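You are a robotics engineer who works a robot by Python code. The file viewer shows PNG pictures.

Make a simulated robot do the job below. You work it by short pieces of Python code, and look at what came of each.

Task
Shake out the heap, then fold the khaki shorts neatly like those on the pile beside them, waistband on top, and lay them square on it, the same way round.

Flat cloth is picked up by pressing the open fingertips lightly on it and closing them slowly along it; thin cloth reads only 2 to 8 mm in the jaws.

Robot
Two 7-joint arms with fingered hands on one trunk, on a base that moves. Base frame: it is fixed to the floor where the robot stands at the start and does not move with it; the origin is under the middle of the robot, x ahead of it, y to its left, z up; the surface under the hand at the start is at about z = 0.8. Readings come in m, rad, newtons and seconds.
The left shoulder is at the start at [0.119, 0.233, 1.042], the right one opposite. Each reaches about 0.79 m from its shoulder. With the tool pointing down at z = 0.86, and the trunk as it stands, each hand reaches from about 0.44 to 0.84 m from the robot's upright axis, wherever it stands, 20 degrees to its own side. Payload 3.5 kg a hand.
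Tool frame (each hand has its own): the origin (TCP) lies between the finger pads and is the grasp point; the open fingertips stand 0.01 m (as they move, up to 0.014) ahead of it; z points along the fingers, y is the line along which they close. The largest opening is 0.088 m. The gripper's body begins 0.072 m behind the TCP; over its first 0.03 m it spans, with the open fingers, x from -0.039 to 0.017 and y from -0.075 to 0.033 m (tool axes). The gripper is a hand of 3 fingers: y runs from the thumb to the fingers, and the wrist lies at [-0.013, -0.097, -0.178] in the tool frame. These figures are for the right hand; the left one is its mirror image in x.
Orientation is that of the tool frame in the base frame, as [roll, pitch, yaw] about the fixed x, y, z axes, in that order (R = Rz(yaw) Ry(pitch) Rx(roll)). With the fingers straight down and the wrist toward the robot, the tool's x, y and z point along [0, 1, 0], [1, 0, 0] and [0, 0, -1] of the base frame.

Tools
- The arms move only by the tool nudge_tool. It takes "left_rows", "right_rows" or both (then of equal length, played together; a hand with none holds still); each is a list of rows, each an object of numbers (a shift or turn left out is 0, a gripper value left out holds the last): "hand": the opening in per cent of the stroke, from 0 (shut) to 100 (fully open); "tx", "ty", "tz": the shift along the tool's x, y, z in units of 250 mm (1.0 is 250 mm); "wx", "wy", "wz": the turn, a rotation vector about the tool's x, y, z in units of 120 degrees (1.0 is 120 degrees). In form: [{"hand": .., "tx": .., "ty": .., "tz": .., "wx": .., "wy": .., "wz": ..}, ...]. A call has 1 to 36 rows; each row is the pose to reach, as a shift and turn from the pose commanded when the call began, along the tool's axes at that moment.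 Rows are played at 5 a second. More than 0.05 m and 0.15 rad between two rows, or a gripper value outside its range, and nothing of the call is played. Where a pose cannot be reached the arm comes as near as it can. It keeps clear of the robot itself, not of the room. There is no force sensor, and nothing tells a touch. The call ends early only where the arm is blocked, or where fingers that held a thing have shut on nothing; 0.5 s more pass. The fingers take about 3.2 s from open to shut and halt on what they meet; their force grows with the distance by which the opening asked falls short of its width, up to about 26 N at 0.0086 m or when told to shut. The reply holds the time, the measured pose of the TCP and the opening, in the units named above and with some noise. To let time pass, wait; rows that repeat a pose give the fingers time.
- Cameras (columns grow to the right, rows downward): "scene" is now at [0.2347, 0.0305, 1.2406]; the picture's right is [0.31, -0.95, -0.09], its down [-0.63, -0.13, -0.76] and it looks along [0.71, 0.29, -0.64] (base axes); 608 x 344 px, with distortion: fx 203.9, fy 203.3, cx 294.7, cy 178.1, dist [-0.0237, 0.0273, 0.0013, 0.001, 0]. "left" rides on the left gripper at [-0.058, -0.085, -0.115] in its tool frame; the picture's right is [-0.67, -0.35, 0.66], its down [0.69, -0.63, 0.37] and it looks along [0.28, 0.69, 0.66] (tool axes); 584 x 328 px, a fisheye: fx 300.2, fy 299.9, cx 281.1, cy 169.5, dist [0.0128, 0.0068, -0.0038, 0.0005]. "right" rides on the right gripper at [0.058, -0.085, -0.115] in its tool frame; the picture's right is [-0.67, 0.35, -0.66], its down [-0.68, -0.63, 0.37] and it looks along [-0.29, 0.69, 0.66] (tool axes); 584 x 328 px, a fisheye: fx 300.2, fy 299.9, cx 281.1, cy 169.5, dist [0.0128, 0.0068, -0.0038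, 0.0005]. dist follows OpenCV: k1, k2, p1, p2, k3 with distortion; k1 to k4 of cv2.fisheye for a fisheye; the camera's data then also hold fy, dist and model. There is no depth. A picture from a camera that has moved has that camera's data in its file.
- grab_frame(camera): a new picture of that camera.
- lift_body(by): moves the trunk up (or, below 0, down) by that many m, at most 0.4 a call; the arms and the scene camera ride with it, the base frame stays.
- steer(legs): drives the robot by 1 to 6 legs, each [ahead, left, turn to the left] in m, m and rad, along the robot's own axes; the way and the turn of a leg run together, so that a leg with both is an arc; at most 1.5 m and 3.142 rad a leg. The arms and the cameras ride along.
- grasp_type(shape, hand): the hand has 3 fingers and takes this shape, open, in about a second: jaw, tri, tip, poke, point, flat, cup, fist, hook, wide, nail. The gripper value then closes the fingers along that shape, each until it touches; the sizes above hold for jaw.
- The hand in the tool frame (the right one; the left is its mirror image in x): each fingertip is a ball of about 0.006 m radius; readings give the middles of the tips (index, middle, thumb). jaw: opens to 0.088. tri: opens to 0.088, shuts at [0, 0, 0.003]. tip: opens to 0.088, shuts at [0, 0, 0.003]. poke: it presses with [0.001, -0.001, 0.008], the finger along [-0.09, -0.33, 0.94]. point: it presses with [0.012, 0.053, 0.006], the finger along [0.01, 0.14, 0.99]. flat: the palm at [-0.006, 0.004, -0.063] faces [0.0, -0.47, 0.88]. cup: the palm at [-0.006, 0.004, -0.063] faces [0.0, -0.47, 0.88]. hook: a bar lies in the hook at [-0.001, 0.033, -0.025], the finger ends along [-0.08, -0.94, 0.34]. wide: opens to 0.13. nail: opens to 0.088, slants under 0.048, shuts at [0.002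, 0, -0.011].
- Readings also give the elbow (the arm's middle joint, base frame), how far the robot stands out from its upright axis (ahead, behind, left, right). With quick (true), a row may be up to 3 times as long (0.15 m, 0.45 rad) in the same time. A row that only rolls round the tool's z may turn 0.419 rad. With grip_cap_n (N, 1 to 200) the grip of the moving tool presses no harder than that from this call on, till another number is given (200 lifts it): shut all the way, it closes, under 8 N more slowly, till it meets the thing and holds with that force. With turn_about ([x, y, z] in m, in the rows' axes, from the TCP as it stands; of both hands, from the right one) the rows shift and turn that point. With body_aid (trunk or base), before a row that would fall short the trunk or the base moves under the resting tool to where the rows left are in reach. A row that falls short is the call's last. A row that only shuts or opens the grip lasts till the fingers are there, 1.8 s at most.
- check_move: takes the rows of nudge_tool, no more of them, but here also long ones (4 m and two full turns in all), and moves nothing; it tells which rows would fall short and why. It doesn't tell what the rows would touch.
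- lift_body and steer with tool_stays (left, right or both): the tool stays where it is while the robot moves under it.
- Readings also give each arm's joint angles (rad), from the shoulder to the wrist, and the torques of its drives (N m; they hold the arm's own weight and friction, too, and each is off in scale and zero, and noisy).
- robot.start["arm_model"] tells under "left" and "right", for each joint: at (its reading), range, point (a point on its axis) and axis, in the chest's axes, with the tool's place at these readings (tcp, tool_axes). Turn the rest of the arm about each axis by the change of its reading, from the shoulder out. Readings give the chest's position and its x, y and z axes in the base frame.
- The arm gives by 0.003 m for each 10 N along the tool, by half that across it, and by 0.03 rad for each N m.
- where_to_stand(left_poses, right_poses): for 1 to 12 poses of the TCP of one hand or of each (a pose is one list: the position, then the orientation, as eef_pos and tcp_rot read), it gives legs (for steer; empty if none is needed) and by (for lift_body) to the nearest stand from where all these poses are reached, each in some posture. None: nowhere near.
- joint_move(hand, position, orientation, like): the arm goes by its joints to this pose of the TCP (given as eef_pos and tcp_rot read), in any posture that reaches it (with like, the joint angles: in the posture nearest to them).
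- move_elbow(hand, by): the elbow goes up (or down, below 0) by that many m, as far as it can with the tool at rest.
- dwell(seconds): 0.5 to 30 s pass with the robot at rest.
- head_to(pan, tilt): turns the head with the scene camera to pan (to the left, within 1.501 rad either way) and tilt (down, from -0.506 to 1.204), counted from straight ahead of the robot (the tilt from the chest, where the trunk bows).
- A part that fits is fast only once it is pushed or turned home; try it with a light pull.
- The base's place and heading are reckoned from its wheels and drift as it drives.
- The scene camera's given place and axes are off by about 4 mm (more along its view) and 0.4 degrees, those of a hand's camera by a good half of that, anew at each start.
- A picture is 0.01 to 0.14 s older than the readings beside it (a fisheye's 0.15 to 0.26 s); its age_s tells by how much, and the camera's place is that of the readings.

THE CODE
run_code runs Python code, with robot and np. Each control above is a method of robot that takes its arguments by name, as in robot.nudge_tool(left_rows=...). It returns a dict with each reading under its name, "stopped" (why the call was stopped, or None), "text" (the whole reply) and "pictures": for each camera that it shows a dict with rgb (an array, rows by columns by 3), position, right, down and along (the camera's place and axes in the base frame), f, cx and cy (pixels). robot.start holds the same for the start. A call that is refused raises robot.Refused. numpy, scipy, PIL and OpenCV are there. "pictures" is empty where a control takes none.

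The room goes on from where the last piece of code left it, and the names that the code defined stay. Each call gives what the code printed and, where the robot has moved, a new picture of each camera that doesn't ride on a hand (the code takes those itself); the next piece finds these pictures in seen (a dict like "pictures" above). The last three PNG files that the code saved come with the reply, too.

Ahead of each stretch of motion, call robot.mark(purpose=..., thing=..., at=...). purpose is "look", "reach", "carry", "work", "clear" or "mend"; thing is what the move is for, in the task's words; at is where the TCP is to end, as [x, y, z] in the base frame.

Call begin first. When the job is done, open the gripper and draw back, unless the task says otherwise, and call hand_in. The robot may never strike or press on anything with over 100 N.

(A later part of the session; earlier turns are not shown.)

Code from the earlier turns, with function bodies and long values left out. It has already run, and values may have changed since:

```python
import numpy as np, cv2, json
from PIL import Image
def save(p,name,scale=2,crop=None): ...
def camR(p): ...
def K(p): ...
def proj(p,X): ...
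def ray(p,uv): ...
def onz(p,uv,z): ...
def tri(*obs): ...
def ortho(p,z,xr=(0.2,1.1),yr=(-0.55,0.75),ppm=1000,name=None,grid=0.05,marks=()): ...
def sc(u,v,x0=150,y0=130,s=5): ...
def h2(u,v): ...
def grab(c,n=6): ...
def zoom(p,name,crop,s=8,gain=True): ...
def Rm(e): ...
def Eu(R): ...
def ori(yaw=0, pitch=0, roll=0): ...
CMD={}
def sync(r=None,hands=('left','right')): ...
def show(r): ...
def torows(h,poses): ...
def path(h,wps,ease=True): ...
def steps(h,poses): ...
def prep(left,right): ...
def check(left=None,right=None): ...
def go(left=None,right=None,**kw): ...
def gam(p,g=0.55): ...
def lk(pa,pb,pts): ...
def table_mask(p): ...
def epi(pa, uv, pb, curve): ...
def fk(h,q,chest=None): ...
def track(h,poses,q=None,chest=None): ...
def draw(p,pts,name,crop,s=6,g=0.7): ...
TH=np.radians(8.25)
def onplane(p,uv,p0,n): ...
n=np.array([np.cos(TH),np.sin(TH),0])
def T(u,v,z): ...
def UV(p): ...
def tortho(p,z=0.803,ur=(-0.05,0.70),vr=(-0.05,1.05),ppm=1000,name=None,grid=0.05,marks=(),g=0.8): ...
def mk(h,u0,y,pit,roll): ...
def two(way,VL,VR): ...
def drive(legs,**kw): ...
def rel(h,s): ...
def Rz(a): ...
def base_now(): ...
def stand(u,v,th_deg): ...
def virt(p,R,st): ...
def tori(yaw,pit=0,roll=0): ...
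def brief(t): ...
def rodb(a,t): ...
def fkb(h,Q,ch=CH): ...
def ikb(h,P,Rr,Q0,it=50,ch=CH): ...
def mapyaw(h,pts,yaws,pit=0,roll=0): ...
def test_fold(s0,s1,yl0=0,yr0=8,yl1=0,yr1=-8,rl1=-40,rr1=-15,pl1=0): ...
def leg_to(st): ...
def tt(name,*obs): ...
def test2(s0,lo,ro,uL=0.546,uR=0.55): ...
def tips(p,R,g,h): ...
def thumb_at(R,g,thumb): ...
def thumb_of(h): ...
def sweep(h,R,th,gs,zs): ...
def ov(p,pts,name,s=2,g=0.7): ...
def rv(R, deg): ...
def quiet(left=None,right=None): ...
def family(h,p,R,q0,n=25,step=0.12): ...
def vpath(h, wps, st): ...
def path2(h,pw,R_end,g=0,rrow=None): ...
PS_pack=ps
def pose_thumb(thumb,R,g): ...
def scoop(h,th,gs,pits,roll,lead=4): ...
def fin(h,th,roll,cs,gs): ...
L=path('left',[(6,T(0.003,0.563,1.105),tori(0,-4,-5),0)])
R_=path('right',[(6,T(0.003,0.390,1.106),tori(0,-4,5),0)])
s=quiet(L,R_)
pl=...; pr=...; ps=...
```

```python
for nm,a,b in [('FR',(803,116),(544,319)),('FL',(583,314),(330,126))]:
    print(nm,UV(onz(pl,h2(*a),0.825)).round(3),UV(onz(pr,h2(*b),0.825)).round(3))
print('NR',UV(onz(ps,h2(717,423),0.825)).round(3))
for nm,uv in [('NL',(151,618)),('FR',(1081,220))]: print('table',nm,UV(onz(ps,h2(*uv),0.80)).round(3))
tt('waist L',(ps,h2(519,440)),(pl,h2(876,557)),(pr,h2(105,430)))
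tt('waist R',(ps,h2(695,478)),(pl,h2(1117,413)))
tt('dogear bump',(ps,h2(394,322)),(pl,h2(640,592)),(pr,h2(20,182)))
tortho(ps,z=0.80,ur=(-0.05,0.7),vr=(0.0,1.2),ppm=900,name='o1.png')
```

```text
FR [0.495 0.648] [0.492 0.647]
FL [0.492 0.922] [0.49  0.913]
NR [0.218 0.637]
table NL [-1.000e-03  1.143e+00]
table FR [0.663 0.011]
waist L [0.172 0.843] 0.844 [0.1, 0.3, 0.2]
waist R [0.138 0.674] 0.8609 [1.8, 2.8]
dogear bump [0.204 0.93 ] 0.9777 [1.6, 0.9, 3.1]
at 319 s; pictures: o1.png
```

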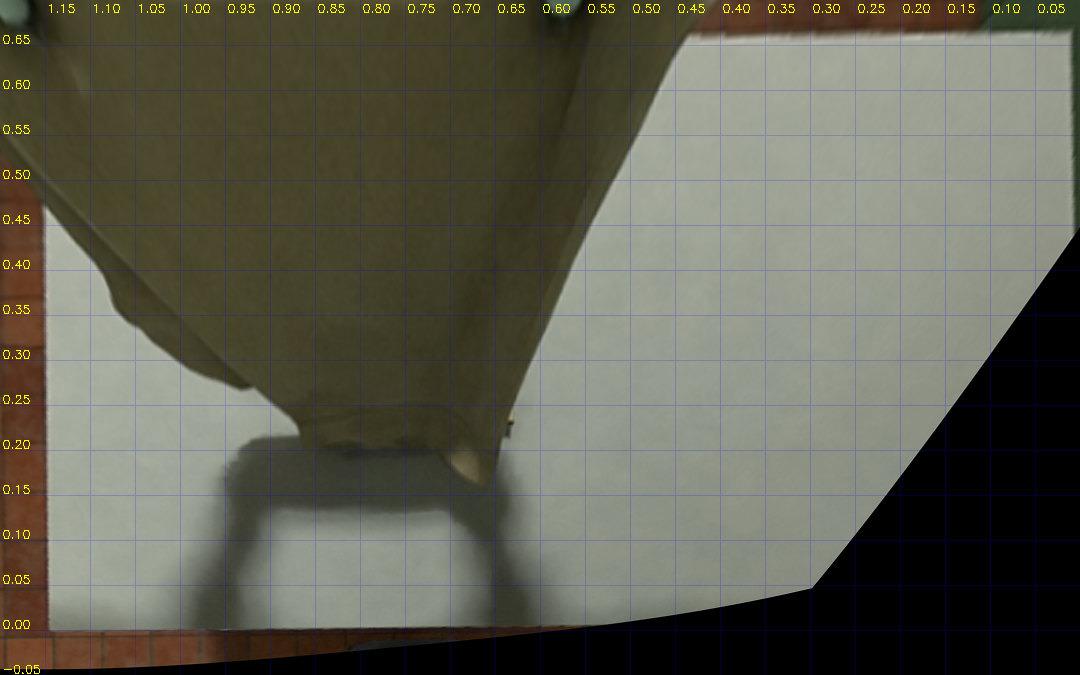

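```python
A=np.array([[0.022,0.356],[0.024,0.545],[0.286,0.344],[0.295,0.605]]); B=np.array([[0.218,0.637],[0.217,0.825],[0.492,0.647],[0.491,0.919]])
ca,cb=A.mean(0),B.mean(0); H=(A-ca).T@(B-cb); ang=np.arctan2(H[0,1]-H[1,0],H[0,0]+H[1,1]); R2=np.array([[np.cos(ang),-np.sin(ang)],[np.sin(ang),np.cos(ang)]])
mp=lambda x:(np.array(x)-ca)@R2.T+cb
print(np.degrees(ang),mp(A)-B); GL=mp([0.2597,0.5627]); GR=mp([0.2487,0.3905]); print(GL,GR)
robot.mark(purpose='carry',thing='folded khaki shorts onto the pile',at=[float(x) for x in T(*GL,0.84)])
wp=[(3,0.207,1.066),(8,0.255,1.005),(14,0.335,0.973)]
L=path2('left',[(k,T(u,GL[1]-(GL[0]-u)*0.02,z)) for k,u,z in wp],tori(1,-12,-5))
R_=path2('right',[(k,T(u,GR[1]-(GL[0]-u)*0.02,z)) for k,u,z in wp],tori(1,-12,5))
s=quiet(L,R_); print(s)
if s=='OK':
    r=go(left=L,right=R_)
    ps=grab('scene',3); pl=grab('left',3); pr=grab('right',3)
    zoom(gam(ps,0.6),'s.png',(170,60,420,270),4); save(gam(pl,0.7),'l.png',2); save(gam(pr,0.7),'r.png',2)
```

```text
4.01534188939258 [[ 0.00953828  0.00432574]
 [-0.00070109  0.00500186]
 [-0.00026947  0.00084143]
 [-0.00856772 -0.01016903]]
[0.45018093 0.86416297] [0.45126599 0.6916154 ]
OK
t 322.8 stopped None
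left [0.6242, 0.5675, 0.973] w 0.0088 q [1.663, 0.939, -0.799, 1.749, 2.009, -2.135, 1.848] elb [0.396, 0.793, 1.053] err [ 0.0003 -0.0005 -0.    ] 0.005
right [0.6486, 0.3967, 0.9728] w 0.0091 q [2.094, 0.937, -1.388, 1.695, -2.11, 1.653, -2.353] elb [0.508, 0.084, 1.151] err [-0.     -0.0005 -0.0002] 0.002
at 323 s; pictures: scene, s.png, l.png, r.png
```

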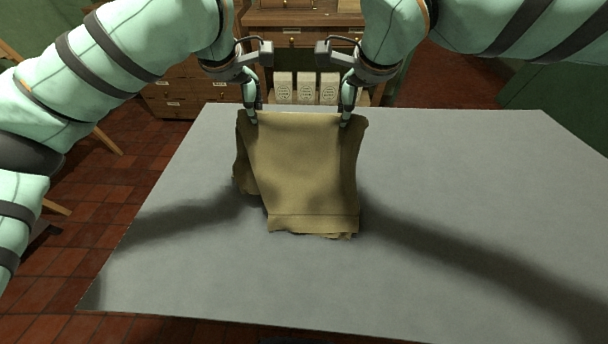

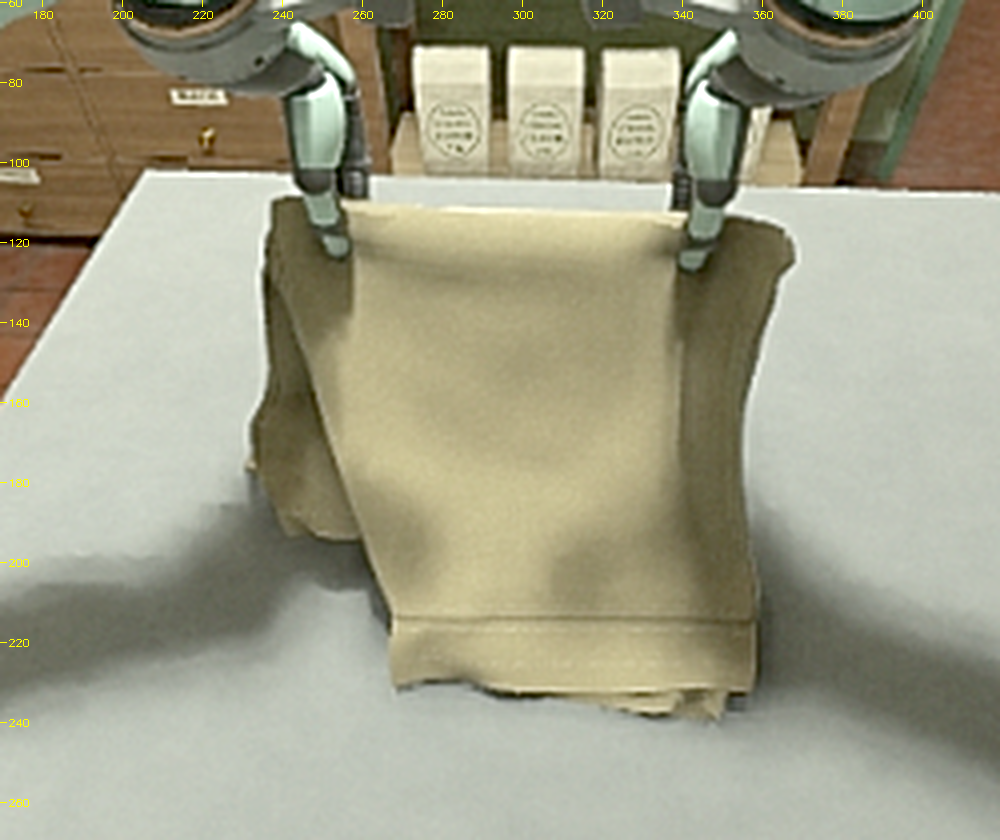

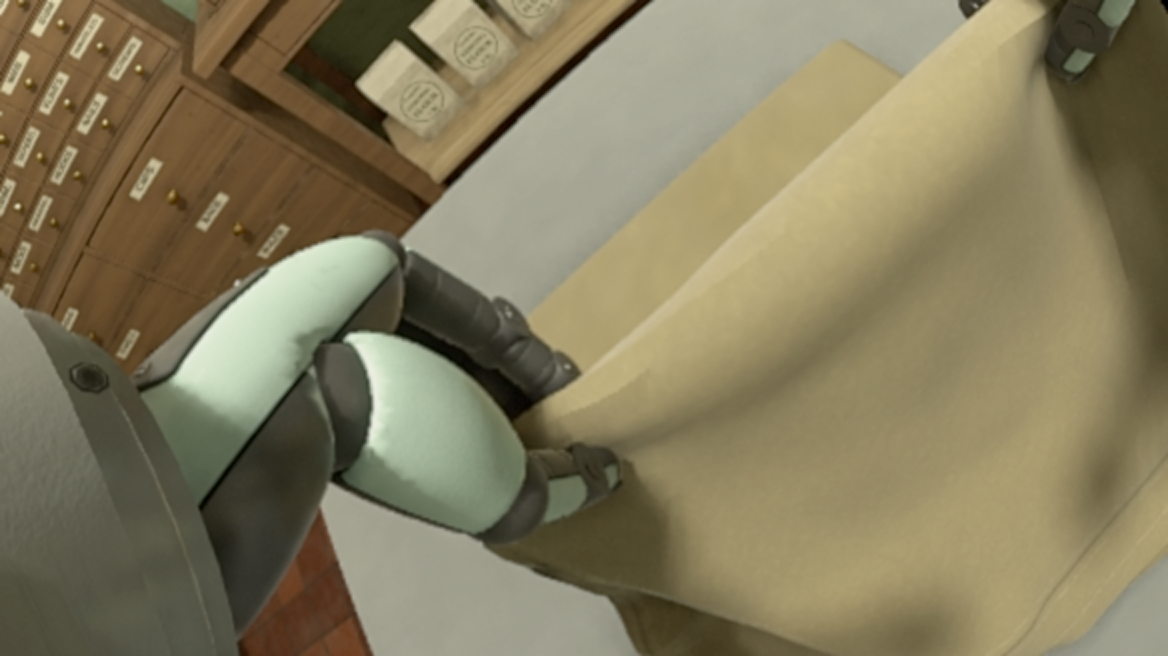

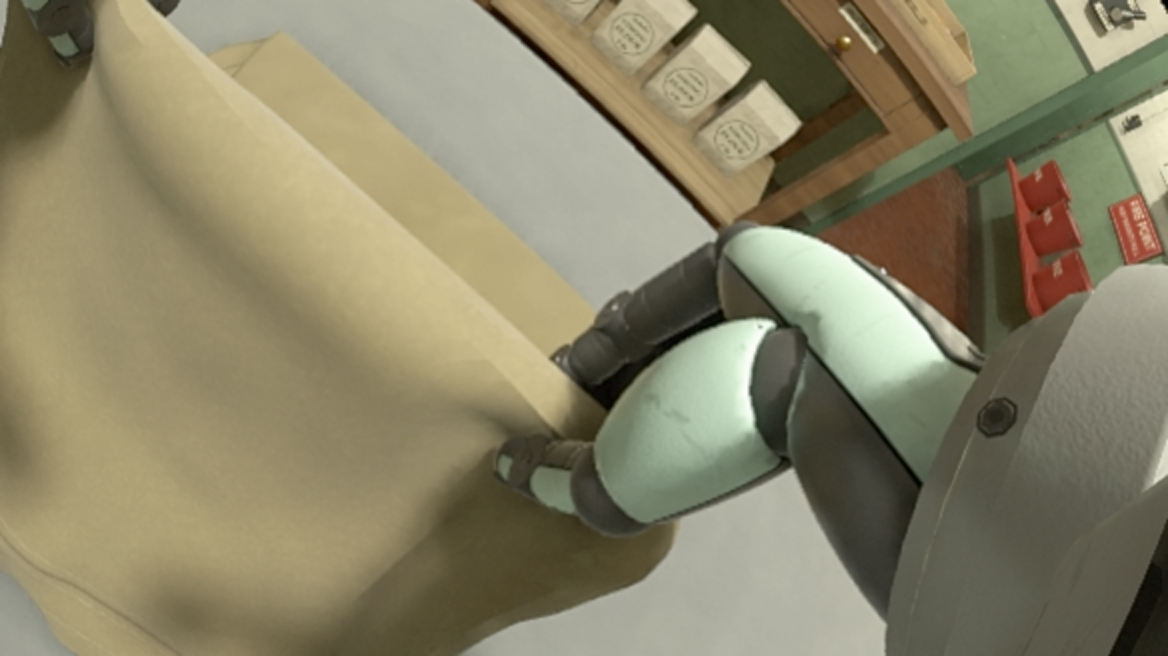

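```python
print('FR',UV(onz(pl,h2(840,39),0.825)).round(3),'FL',UV(onz(pr,h2(281,32),0.825)).round(3))
for nm,uv in [('waist L',(268.5,231)),('waist R',(358,232)),('band R',(357.5,214)),('band L',(267.5,213.5)),('hem corner',(242,192)),('pile hem corner',(231,176))]:
    print(nm,[UV(onz(ps,uv,z)).round(3) for z in (0.81,0.825,0.84)])
tortho(ps,z=0.825,ur=(0.1,0.6),vr=(0.55,1.05),ppm=1800,name='o1.png',marks=B,g=0.6)
```

```text
FR [0.494 0.647] FL [0.49  0.916]
waist L [array([0.164, 0.826]), array([0.157, 0.823]), array([0.151, 0.82 ])]
waist R [array([0.177, 0.638]), array([0.171, 0.642]), array([0.164, 0.646])]
band R [array([0.22 , 0.635]), array([0.212, 0.639]), array([0.203, 0.643])]
band L [array([0.205, 0.836]), array([0.197, 0.832]), array([0.189, 0.829])]
hem corner [array([0.257, 0.908]), array([0.248, 0.902]), array([0.238, 0.896])]
pile hem corner [array([0.304, 0.95 ]), array([0.293, 0.942]), array([0.282, 0.935])]
at 323 s; pictures: o1.png
```

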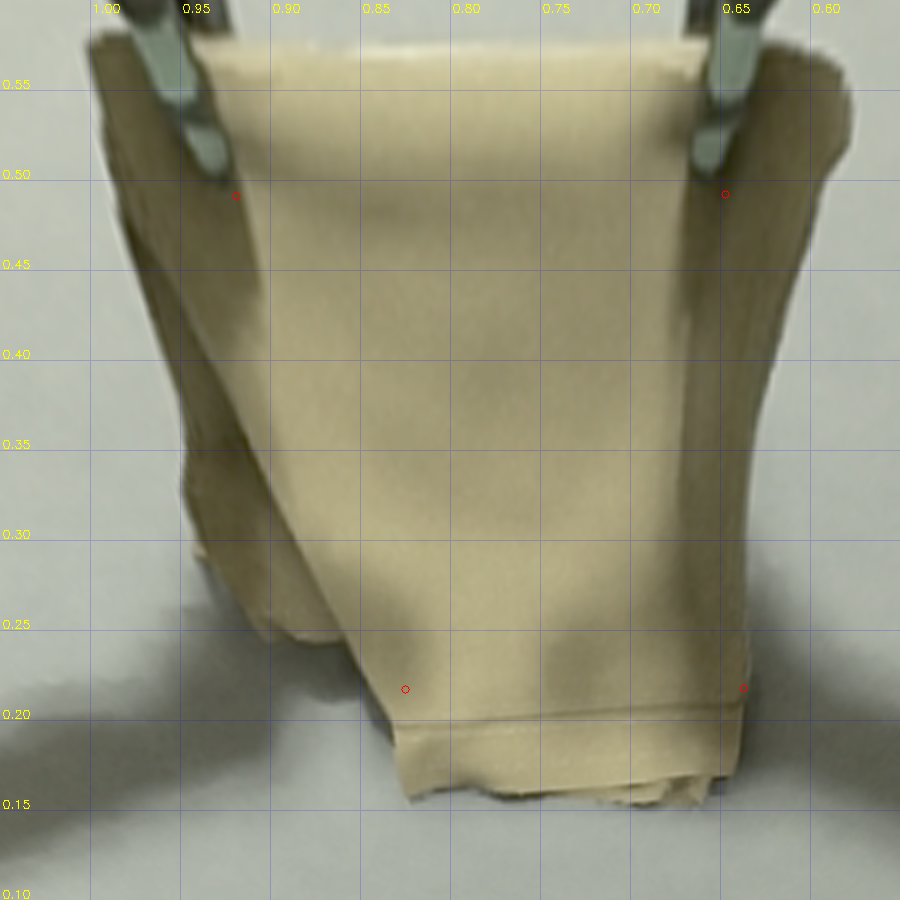

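```python
wp=[(6,0.40,0.93),(13,0.444,0.868)]
L=path2('left',[(k,T(u+0.001,GL[1]-(GL[0]-u)*0.02,z)) for k,u,z in wp],tori(1,-17,-5))
R_=path2('right',[(k,T(u,GR[1]-(GL[0]-u)*0.02,z)) for k,u,z in wp],tori(1,-17,5))
s=quiet(L,R_); print(s)
if s=='OK':
    r=go(left=L,right=R_)
    ps=grab('scene',3); pl=grab('left',3); pr=grab('right',3)
    save(gam(pl,0.7),'l.png',2); save(gam(pr,0.7),'r.png',2)
    tortho(ps,z=0.835,ur=(0.1,0.6),vr=(0.55,1.05),ppm=1800,name='o1.png',marks=B,g=0.6)
```

```text
OK
t 326.1 stopped None
left [0.733, 0.5858, 0.8675] w 0.0088 q [1.562, 0.628, -0.752, 1.129, 1.628, -1.888, 1.323] elb [0.432, 0.725, 0.994] err [ 0.0006 -0.0002 -0.0005] 0.002
right [0.7567, 0.4154, 0.8677] w 0.0091 q [1.913, 0.639, -1.445, 1.066, -2.04, 1.456, -2.646] elb [0.533, 0.158, 1.079] err [ 0.0005  0.0004 -0.0003] 0.006
at 326 s; pictures: scene, l.png, r.png, o1.png
```

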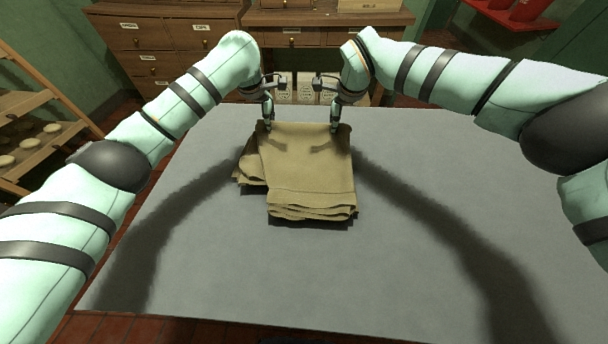

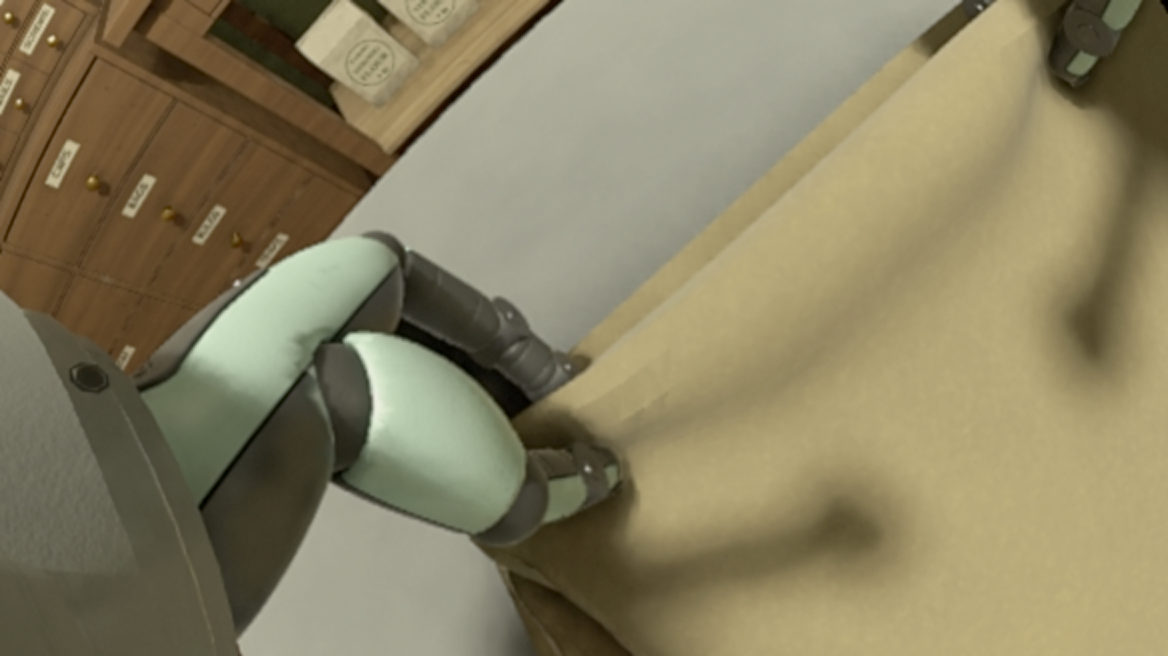

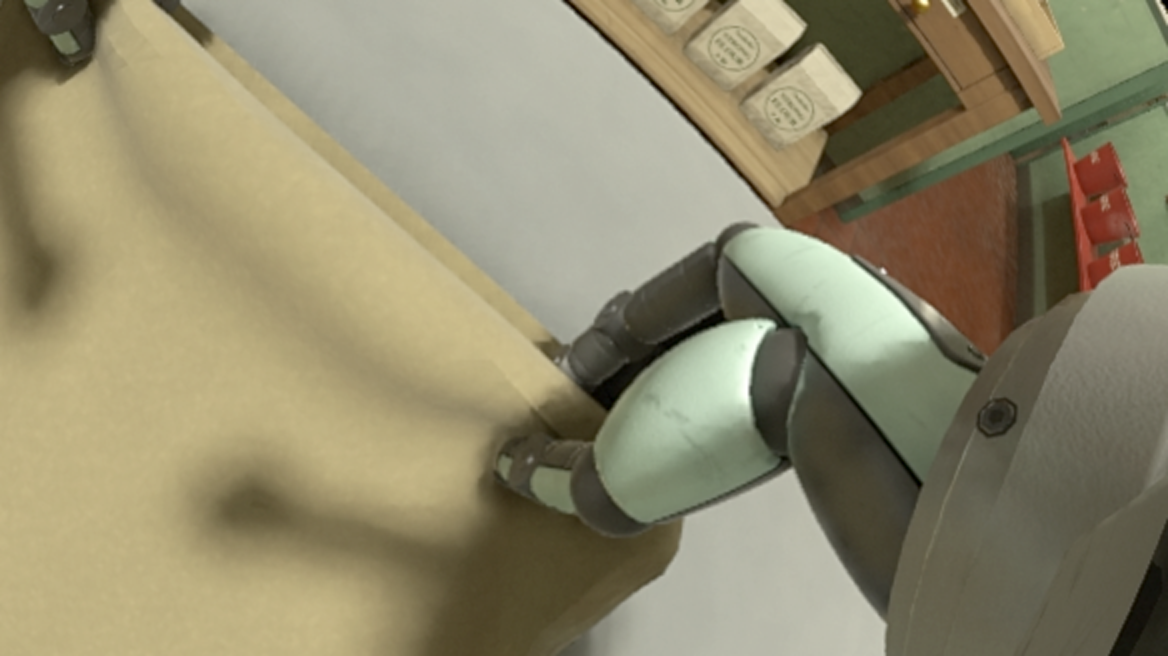

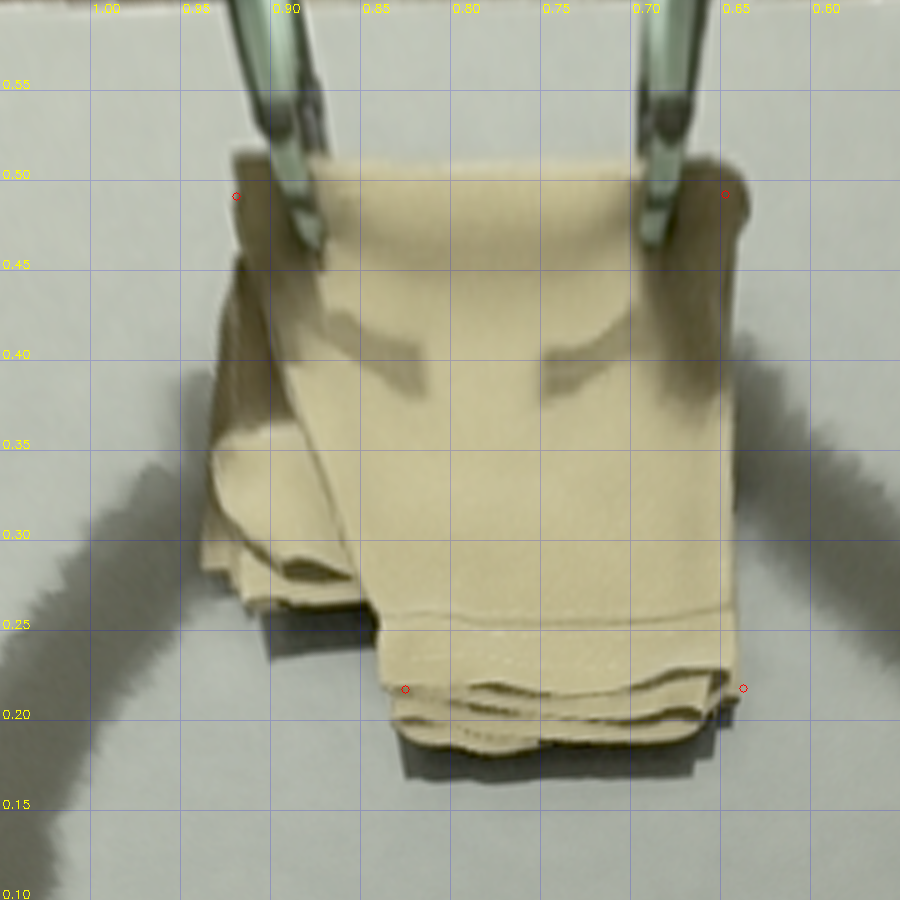

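```python
L=path2('left',[(4,T(0.459,0.863,0.862)),(8,T(0.464,0.863,0.8425))],tori(1,-17,-5))
R_=path2('right',[(4,T(0.457,0.6905,0.862)),(8,T(0.461,0.6905,0.8425))],tori(1,-17,5))
s=quiet(L,R_); print(s)
if s=='OK':
    r=go(left=L,right=R_)
    ps=grab('scene',3); pl=grab('left',3); pr=grab('right',3)
    tortho(ps,z=0.835,ur=(0.1,0.6),vr=(0.55,1.05),ppm=1800,name='o1.png',marks=B,g=0.6)
    zoom(gam(ps,0.6),'s.png',(215,100,380,240),6); save(gam(pr,0.7),'r.png',2)
    # release paths, tested only
    def rel(h,roll):
        p,R,_=CMD[h]; th=p+R@np.array([0,-0.0065,0.001]); out=[]
        for g,pt in zip([12,20,30,40,50,60,70,76],[-17,-16,-14,-11.5,-9.5,-8,-7,-6.5]):
            Rr=tori(1,pt,roll); out.append((thumb_at(Rr,g,th+[0,0,0.0005]),Rr,g))
        return out
    Lr=rel('left',-5); Rr_=rel('right',5)
    for k in (0,2,4,7): print(tips(*Lr[k],'left').ravel())
    print(quiet(Lr,Rr_))
```

```text
OK
t 328.3 stopped None
left [0.7524, 0.5881, 0.8464] w 0.0094 q [1.571, 0.562, -0.754, 0.969, 1.545, -1.782, 1.194] elb [0.439, 0.706, 0.99] err [0.001  0.0005 0.0039] 0.003
right [0.7738, 0.4165, 0.8451] w 0.0091 q [1.874, 0.567, -1.447, 0.92, -2.023, 1.407, -2.71] elb [0.533, 0.175, 1.062] err [ 0.0007 -0.      0.0026] 0.007
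[0.4797 0.8581 0.8366 0.4788 0.872  0.8345 0.4575 0.8628 0.8439]
[0.4951 0.8584 0.834  0.4943 0.8722 0.8319 0.4575 0.8628 0.8439]
[0.5127 0.8587 0.8342 0.5121 0.8725 0.832  0.4575 0.8628 0.8439]
[0.5354 0.8591 0.8345 0.5349 0.8729 0.8323 0.4575 0.8628 0.8439]
OK
at 328 s; pictures: scene, o1.png, s.png, r.png
```

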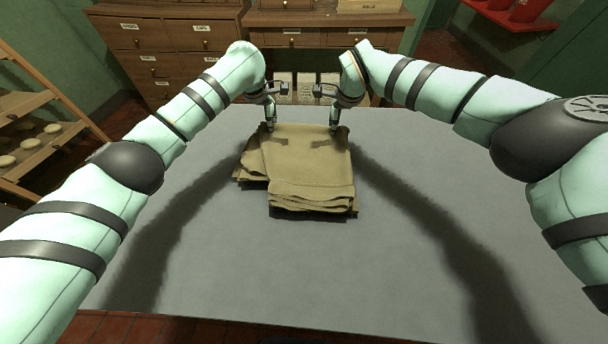

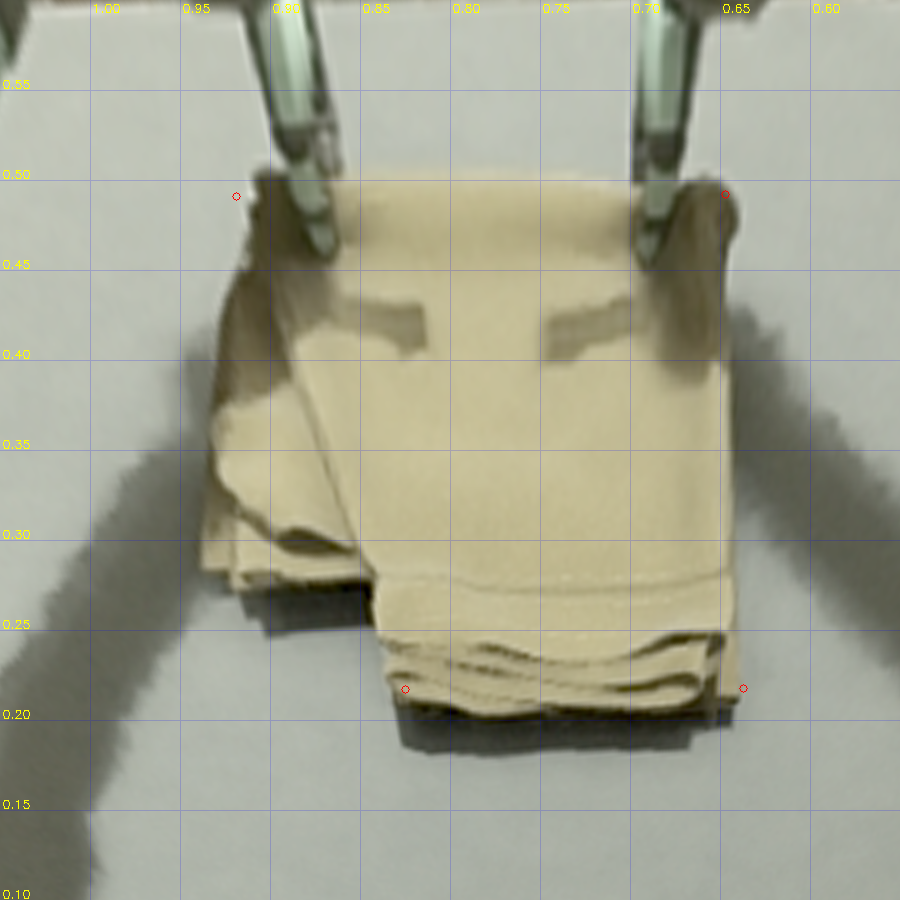

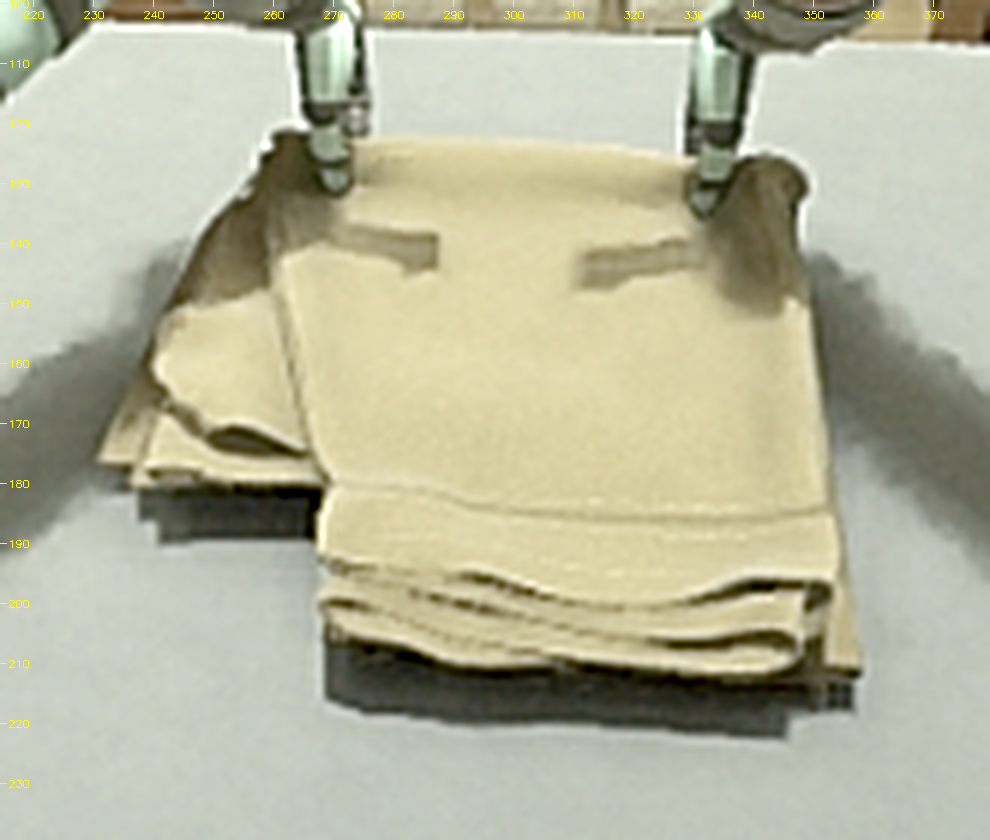

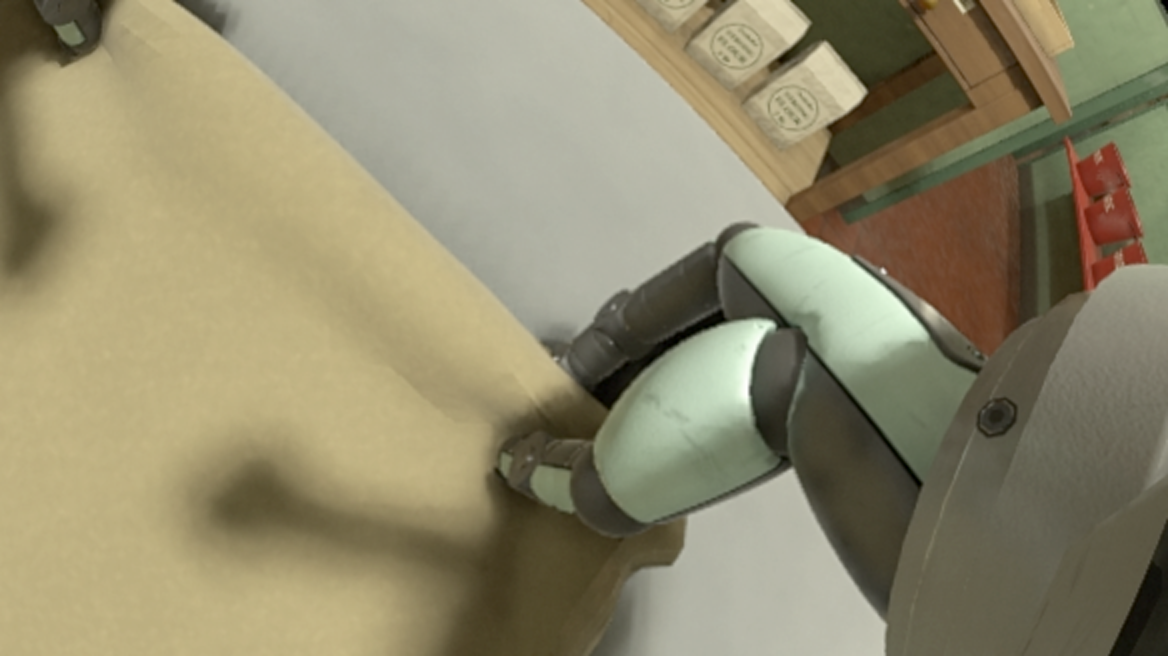

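```python
robot.mark(purpose='clear',thing='folded khaki shorts on the pile',at=[float(x) for x in T(0.47,0.87,0.93)])
def rel(h,roll,dz):
    p,R,_=CMD[h]; th=p+R@np.array([0,-0.008,0.001]); out=[]
    for g,pt in zip([12,20,30,40,50,60,70,76,76],[-17,-16,-14,-11.5,-9.5,-8,-7,-6.5,-6.5]):
        Rr=tori(1,pt,roll); out.append((thumb_at(Rr,g,th+[0,0,dz]),Rr,g))
    p,R,g=out[-1]
    for dzz,du in ((0.008,0),(0.025,0),(0.048,-0.004),(0.068,-0.012),(0.078,-0.02)): out.append((p+[0,0,dzz]+du*n,R,g))
    return out
Lr=rel('left',-5,0.0055); Rr_=rel('right',5,0.0045)
s=quiet(Lr,Rr_); print(s)
if s=='OK':
    r=go(left=Lr,right=Rr_)
    ps=grab('scene',4); pl=grab('left',4); pr=grab('right',4)
    zoom(gam(ps,0.7),'s.png',(215,100,380,240),6); save(gam(pl,0.7),'l.png',2); save(gam(pr,0.7),'r.png',2)
```

```text
OK
t 331.6 stopped None
left [0.7628, 0.5892, 0.924] w 0.0673 q [1.628, 0.642, -0.721, 1.136, 1.497, -1.803, 1.276] elb [0.435, 0.724, 1.016] err [ 0.0005 -0.0006  0.0001] 0.003
right [0.7845, 0.4185, 0.9228] w 0.0671 q [1.972, 0.675, -1.414, 1.091, -2.131, 1.4, -2.597] elb [0.529, 0.152, 1.1021] err [ 0.0005 -0.0001 -0.0001] 0.002
at 332 s; pictures: scene, s.png, l.png, r.png
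```

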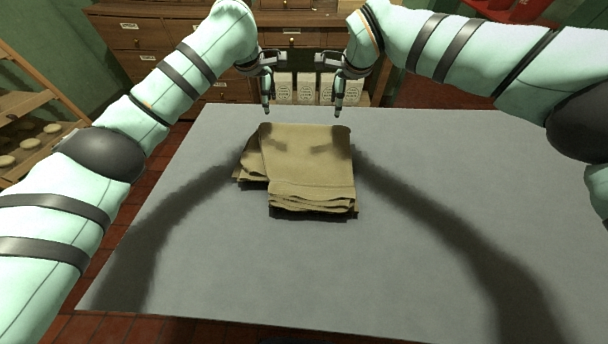

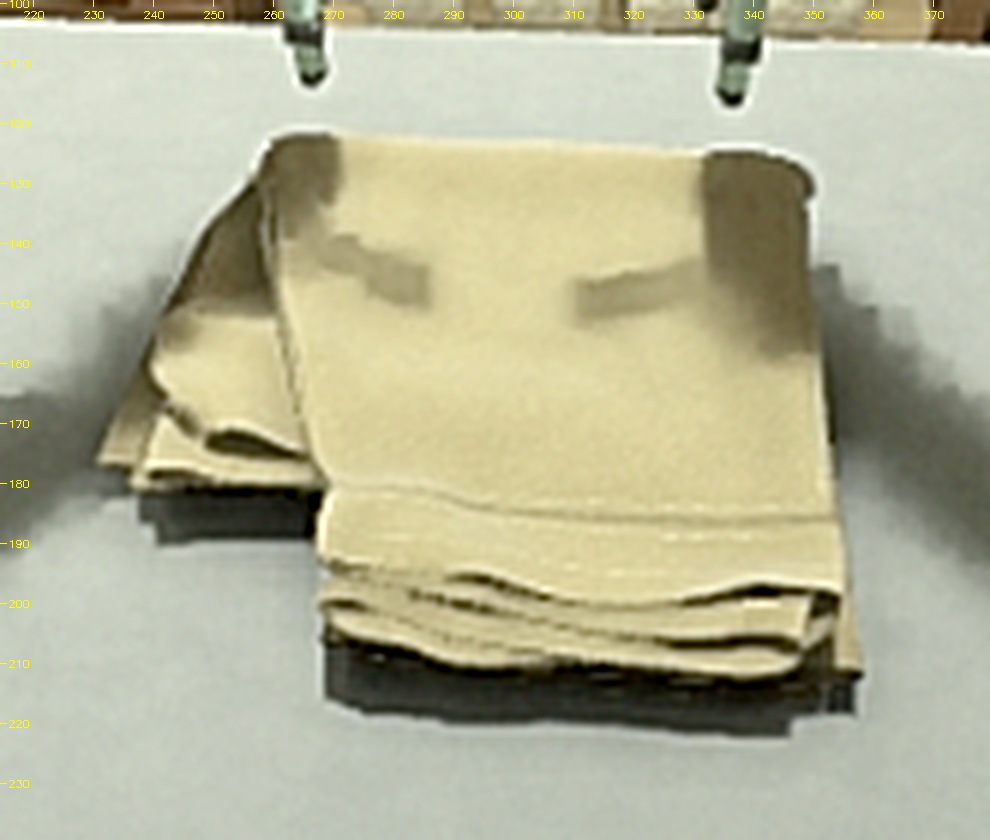

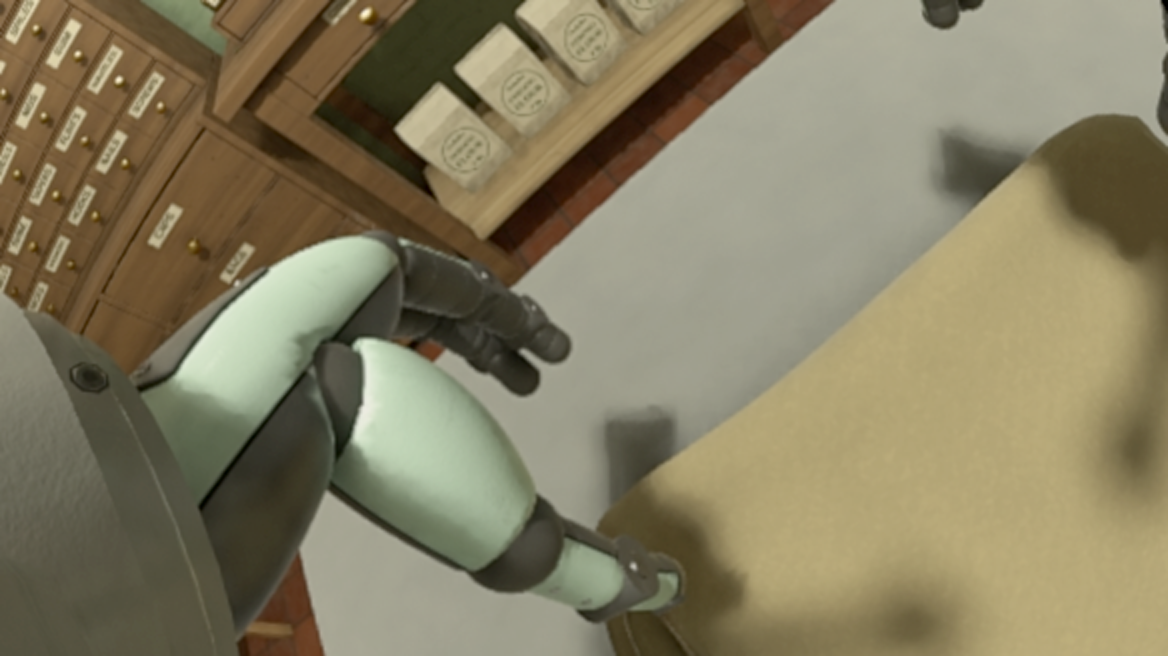

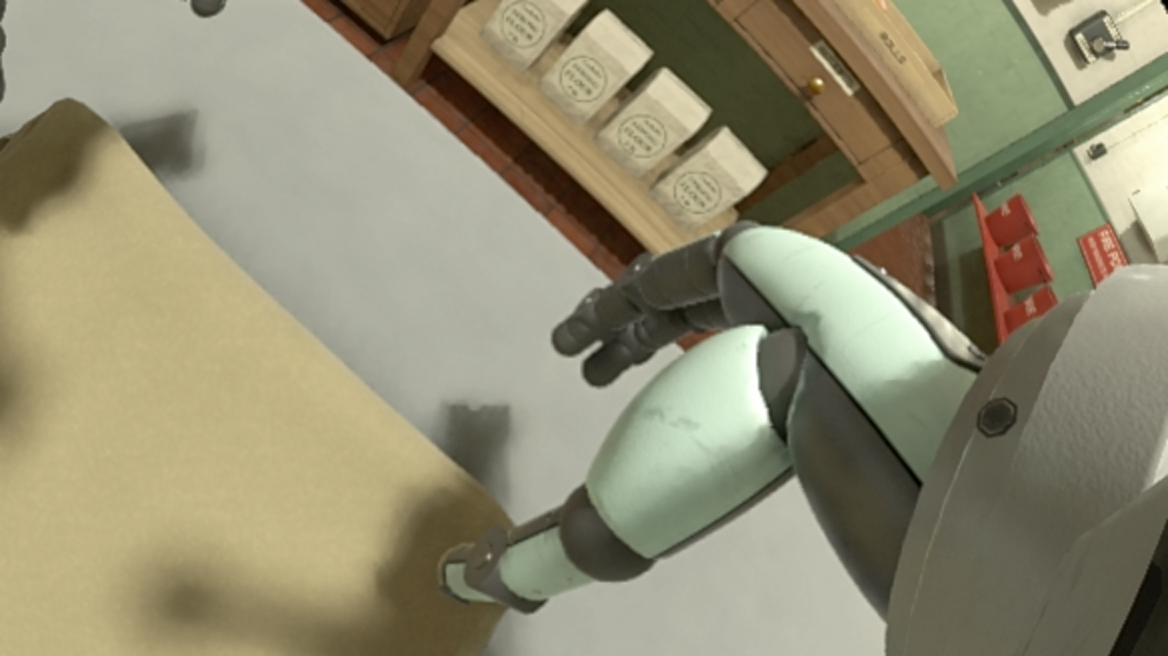

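```python
tt('fold L',(ps,(260.5,122.5)),(pr,h2(68,99)),(pl,h2(600,522)))
tt('fold R',(ps,(348,127)),(pl,h2(1120,114)))
tortho(ps,z=0.84,ur=(0.1,0.6),vr=(0.55,1.05),ppm=1800,name='o1.png',marks=B,g=0.6)
a=tortho(pr,z=0.845,ur=(0.38,0.56),vr=(0.60,0.98),ppm=2400,grid=0.02,marks=B)
b=tortho(pl,z=0.845,ur=(0.38,0.56),vr=(0.60,0.98),ppm=2400,grid=0.02,marks=B)
Image.fromarray(np.vstack([a,b])).save('o2.png')
```

```text
fold L [0.487 0.904] 0.8461 [0.7, 2.6, 2.7]
fold R [0.468 0.647] 0.8566 [0.5, 1.8]
at 332 s; pictures: o1.png, o2.png
```

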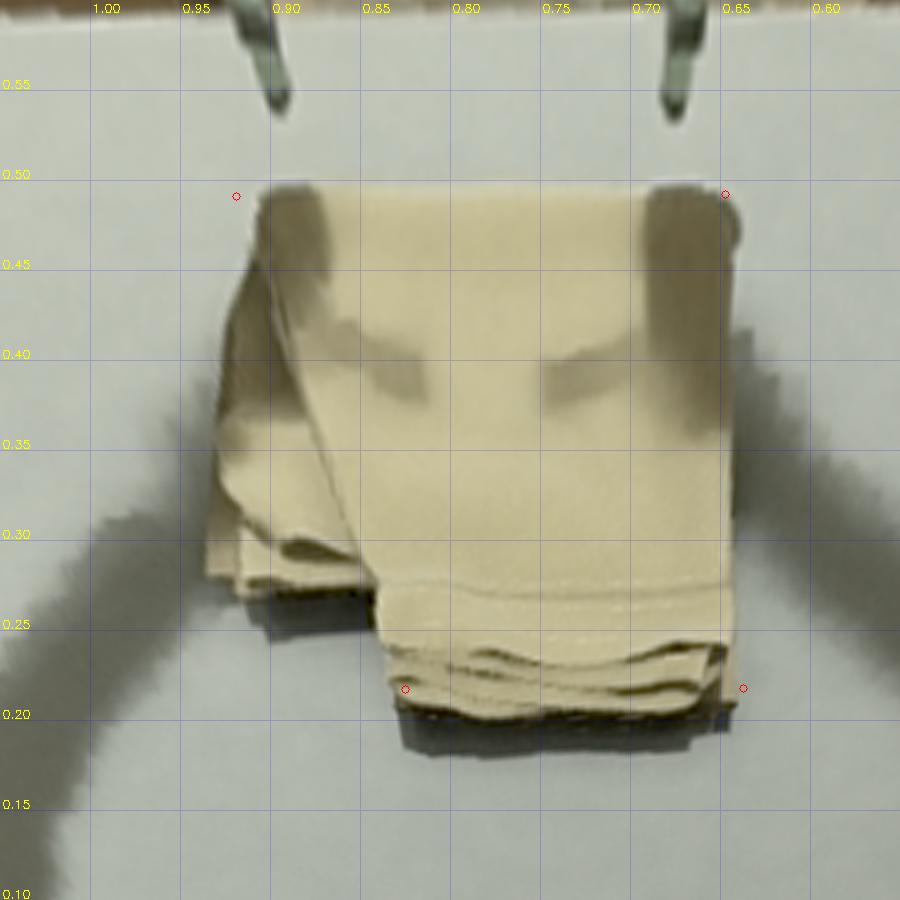

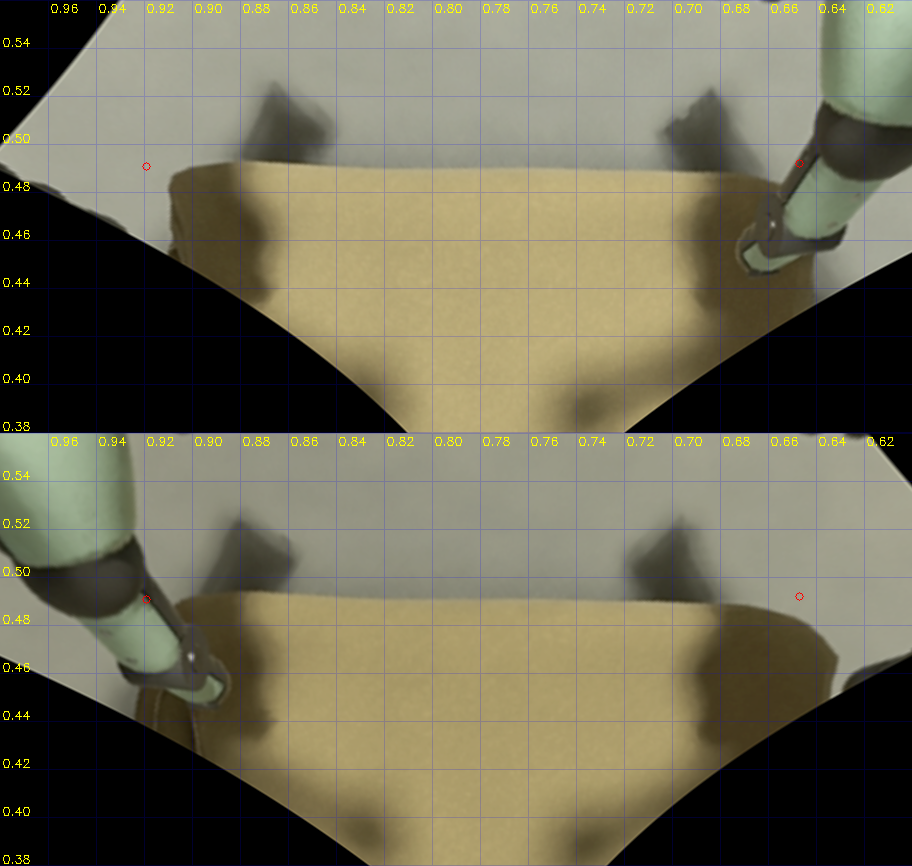

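```python
robot.mark(purpose='clear',thing='folded khaki shorts on the pile',at=[float(x) for x in T(0.22,0.99,0.94)])
L=path('left',[(12,T(0.22,0.99,0.935),tori(-10,5,-5),76)]); R_=path('right',[(12,T(0.21,0.58,0.935),tori(10,0,5),76)])
s=quiet(L,R_); print(s)
if s=='OK':
    r=go(left=L,right=R_)
    ps=grab('scene',6); pl=grab('left',6); pr=grab('right',6)
    zoom(gam(ps,0.8),'s.png',(215,100,380,240),6); save(gam(pl,0.8),'l.png',2); save(gam(pr,0.8),'r.png',2)
```

```text
OK
t 334.5 stopped None
left [0.4915, 0.6774, 0.9348] w 0.0673 q [0.714, 1.541, -0.054, 2.416, 1.737, -1.522, 1.377] elb [0.189, 0.911, 1.031] err [-0.0002 -0.0009 -0.0002] 0.005
right [0.5402, 0.2707, 0.9341] w 0.0671 q [1.925, 1.532, -1.319, 2.505, -2.276, 1.428, -2.138] elb [0.419, -0.072, 1.136] err [-0.0004 -0.0004 -0.0009] 0.002
at 334 s; pictures: scene, s.png, l.png, r.png
```

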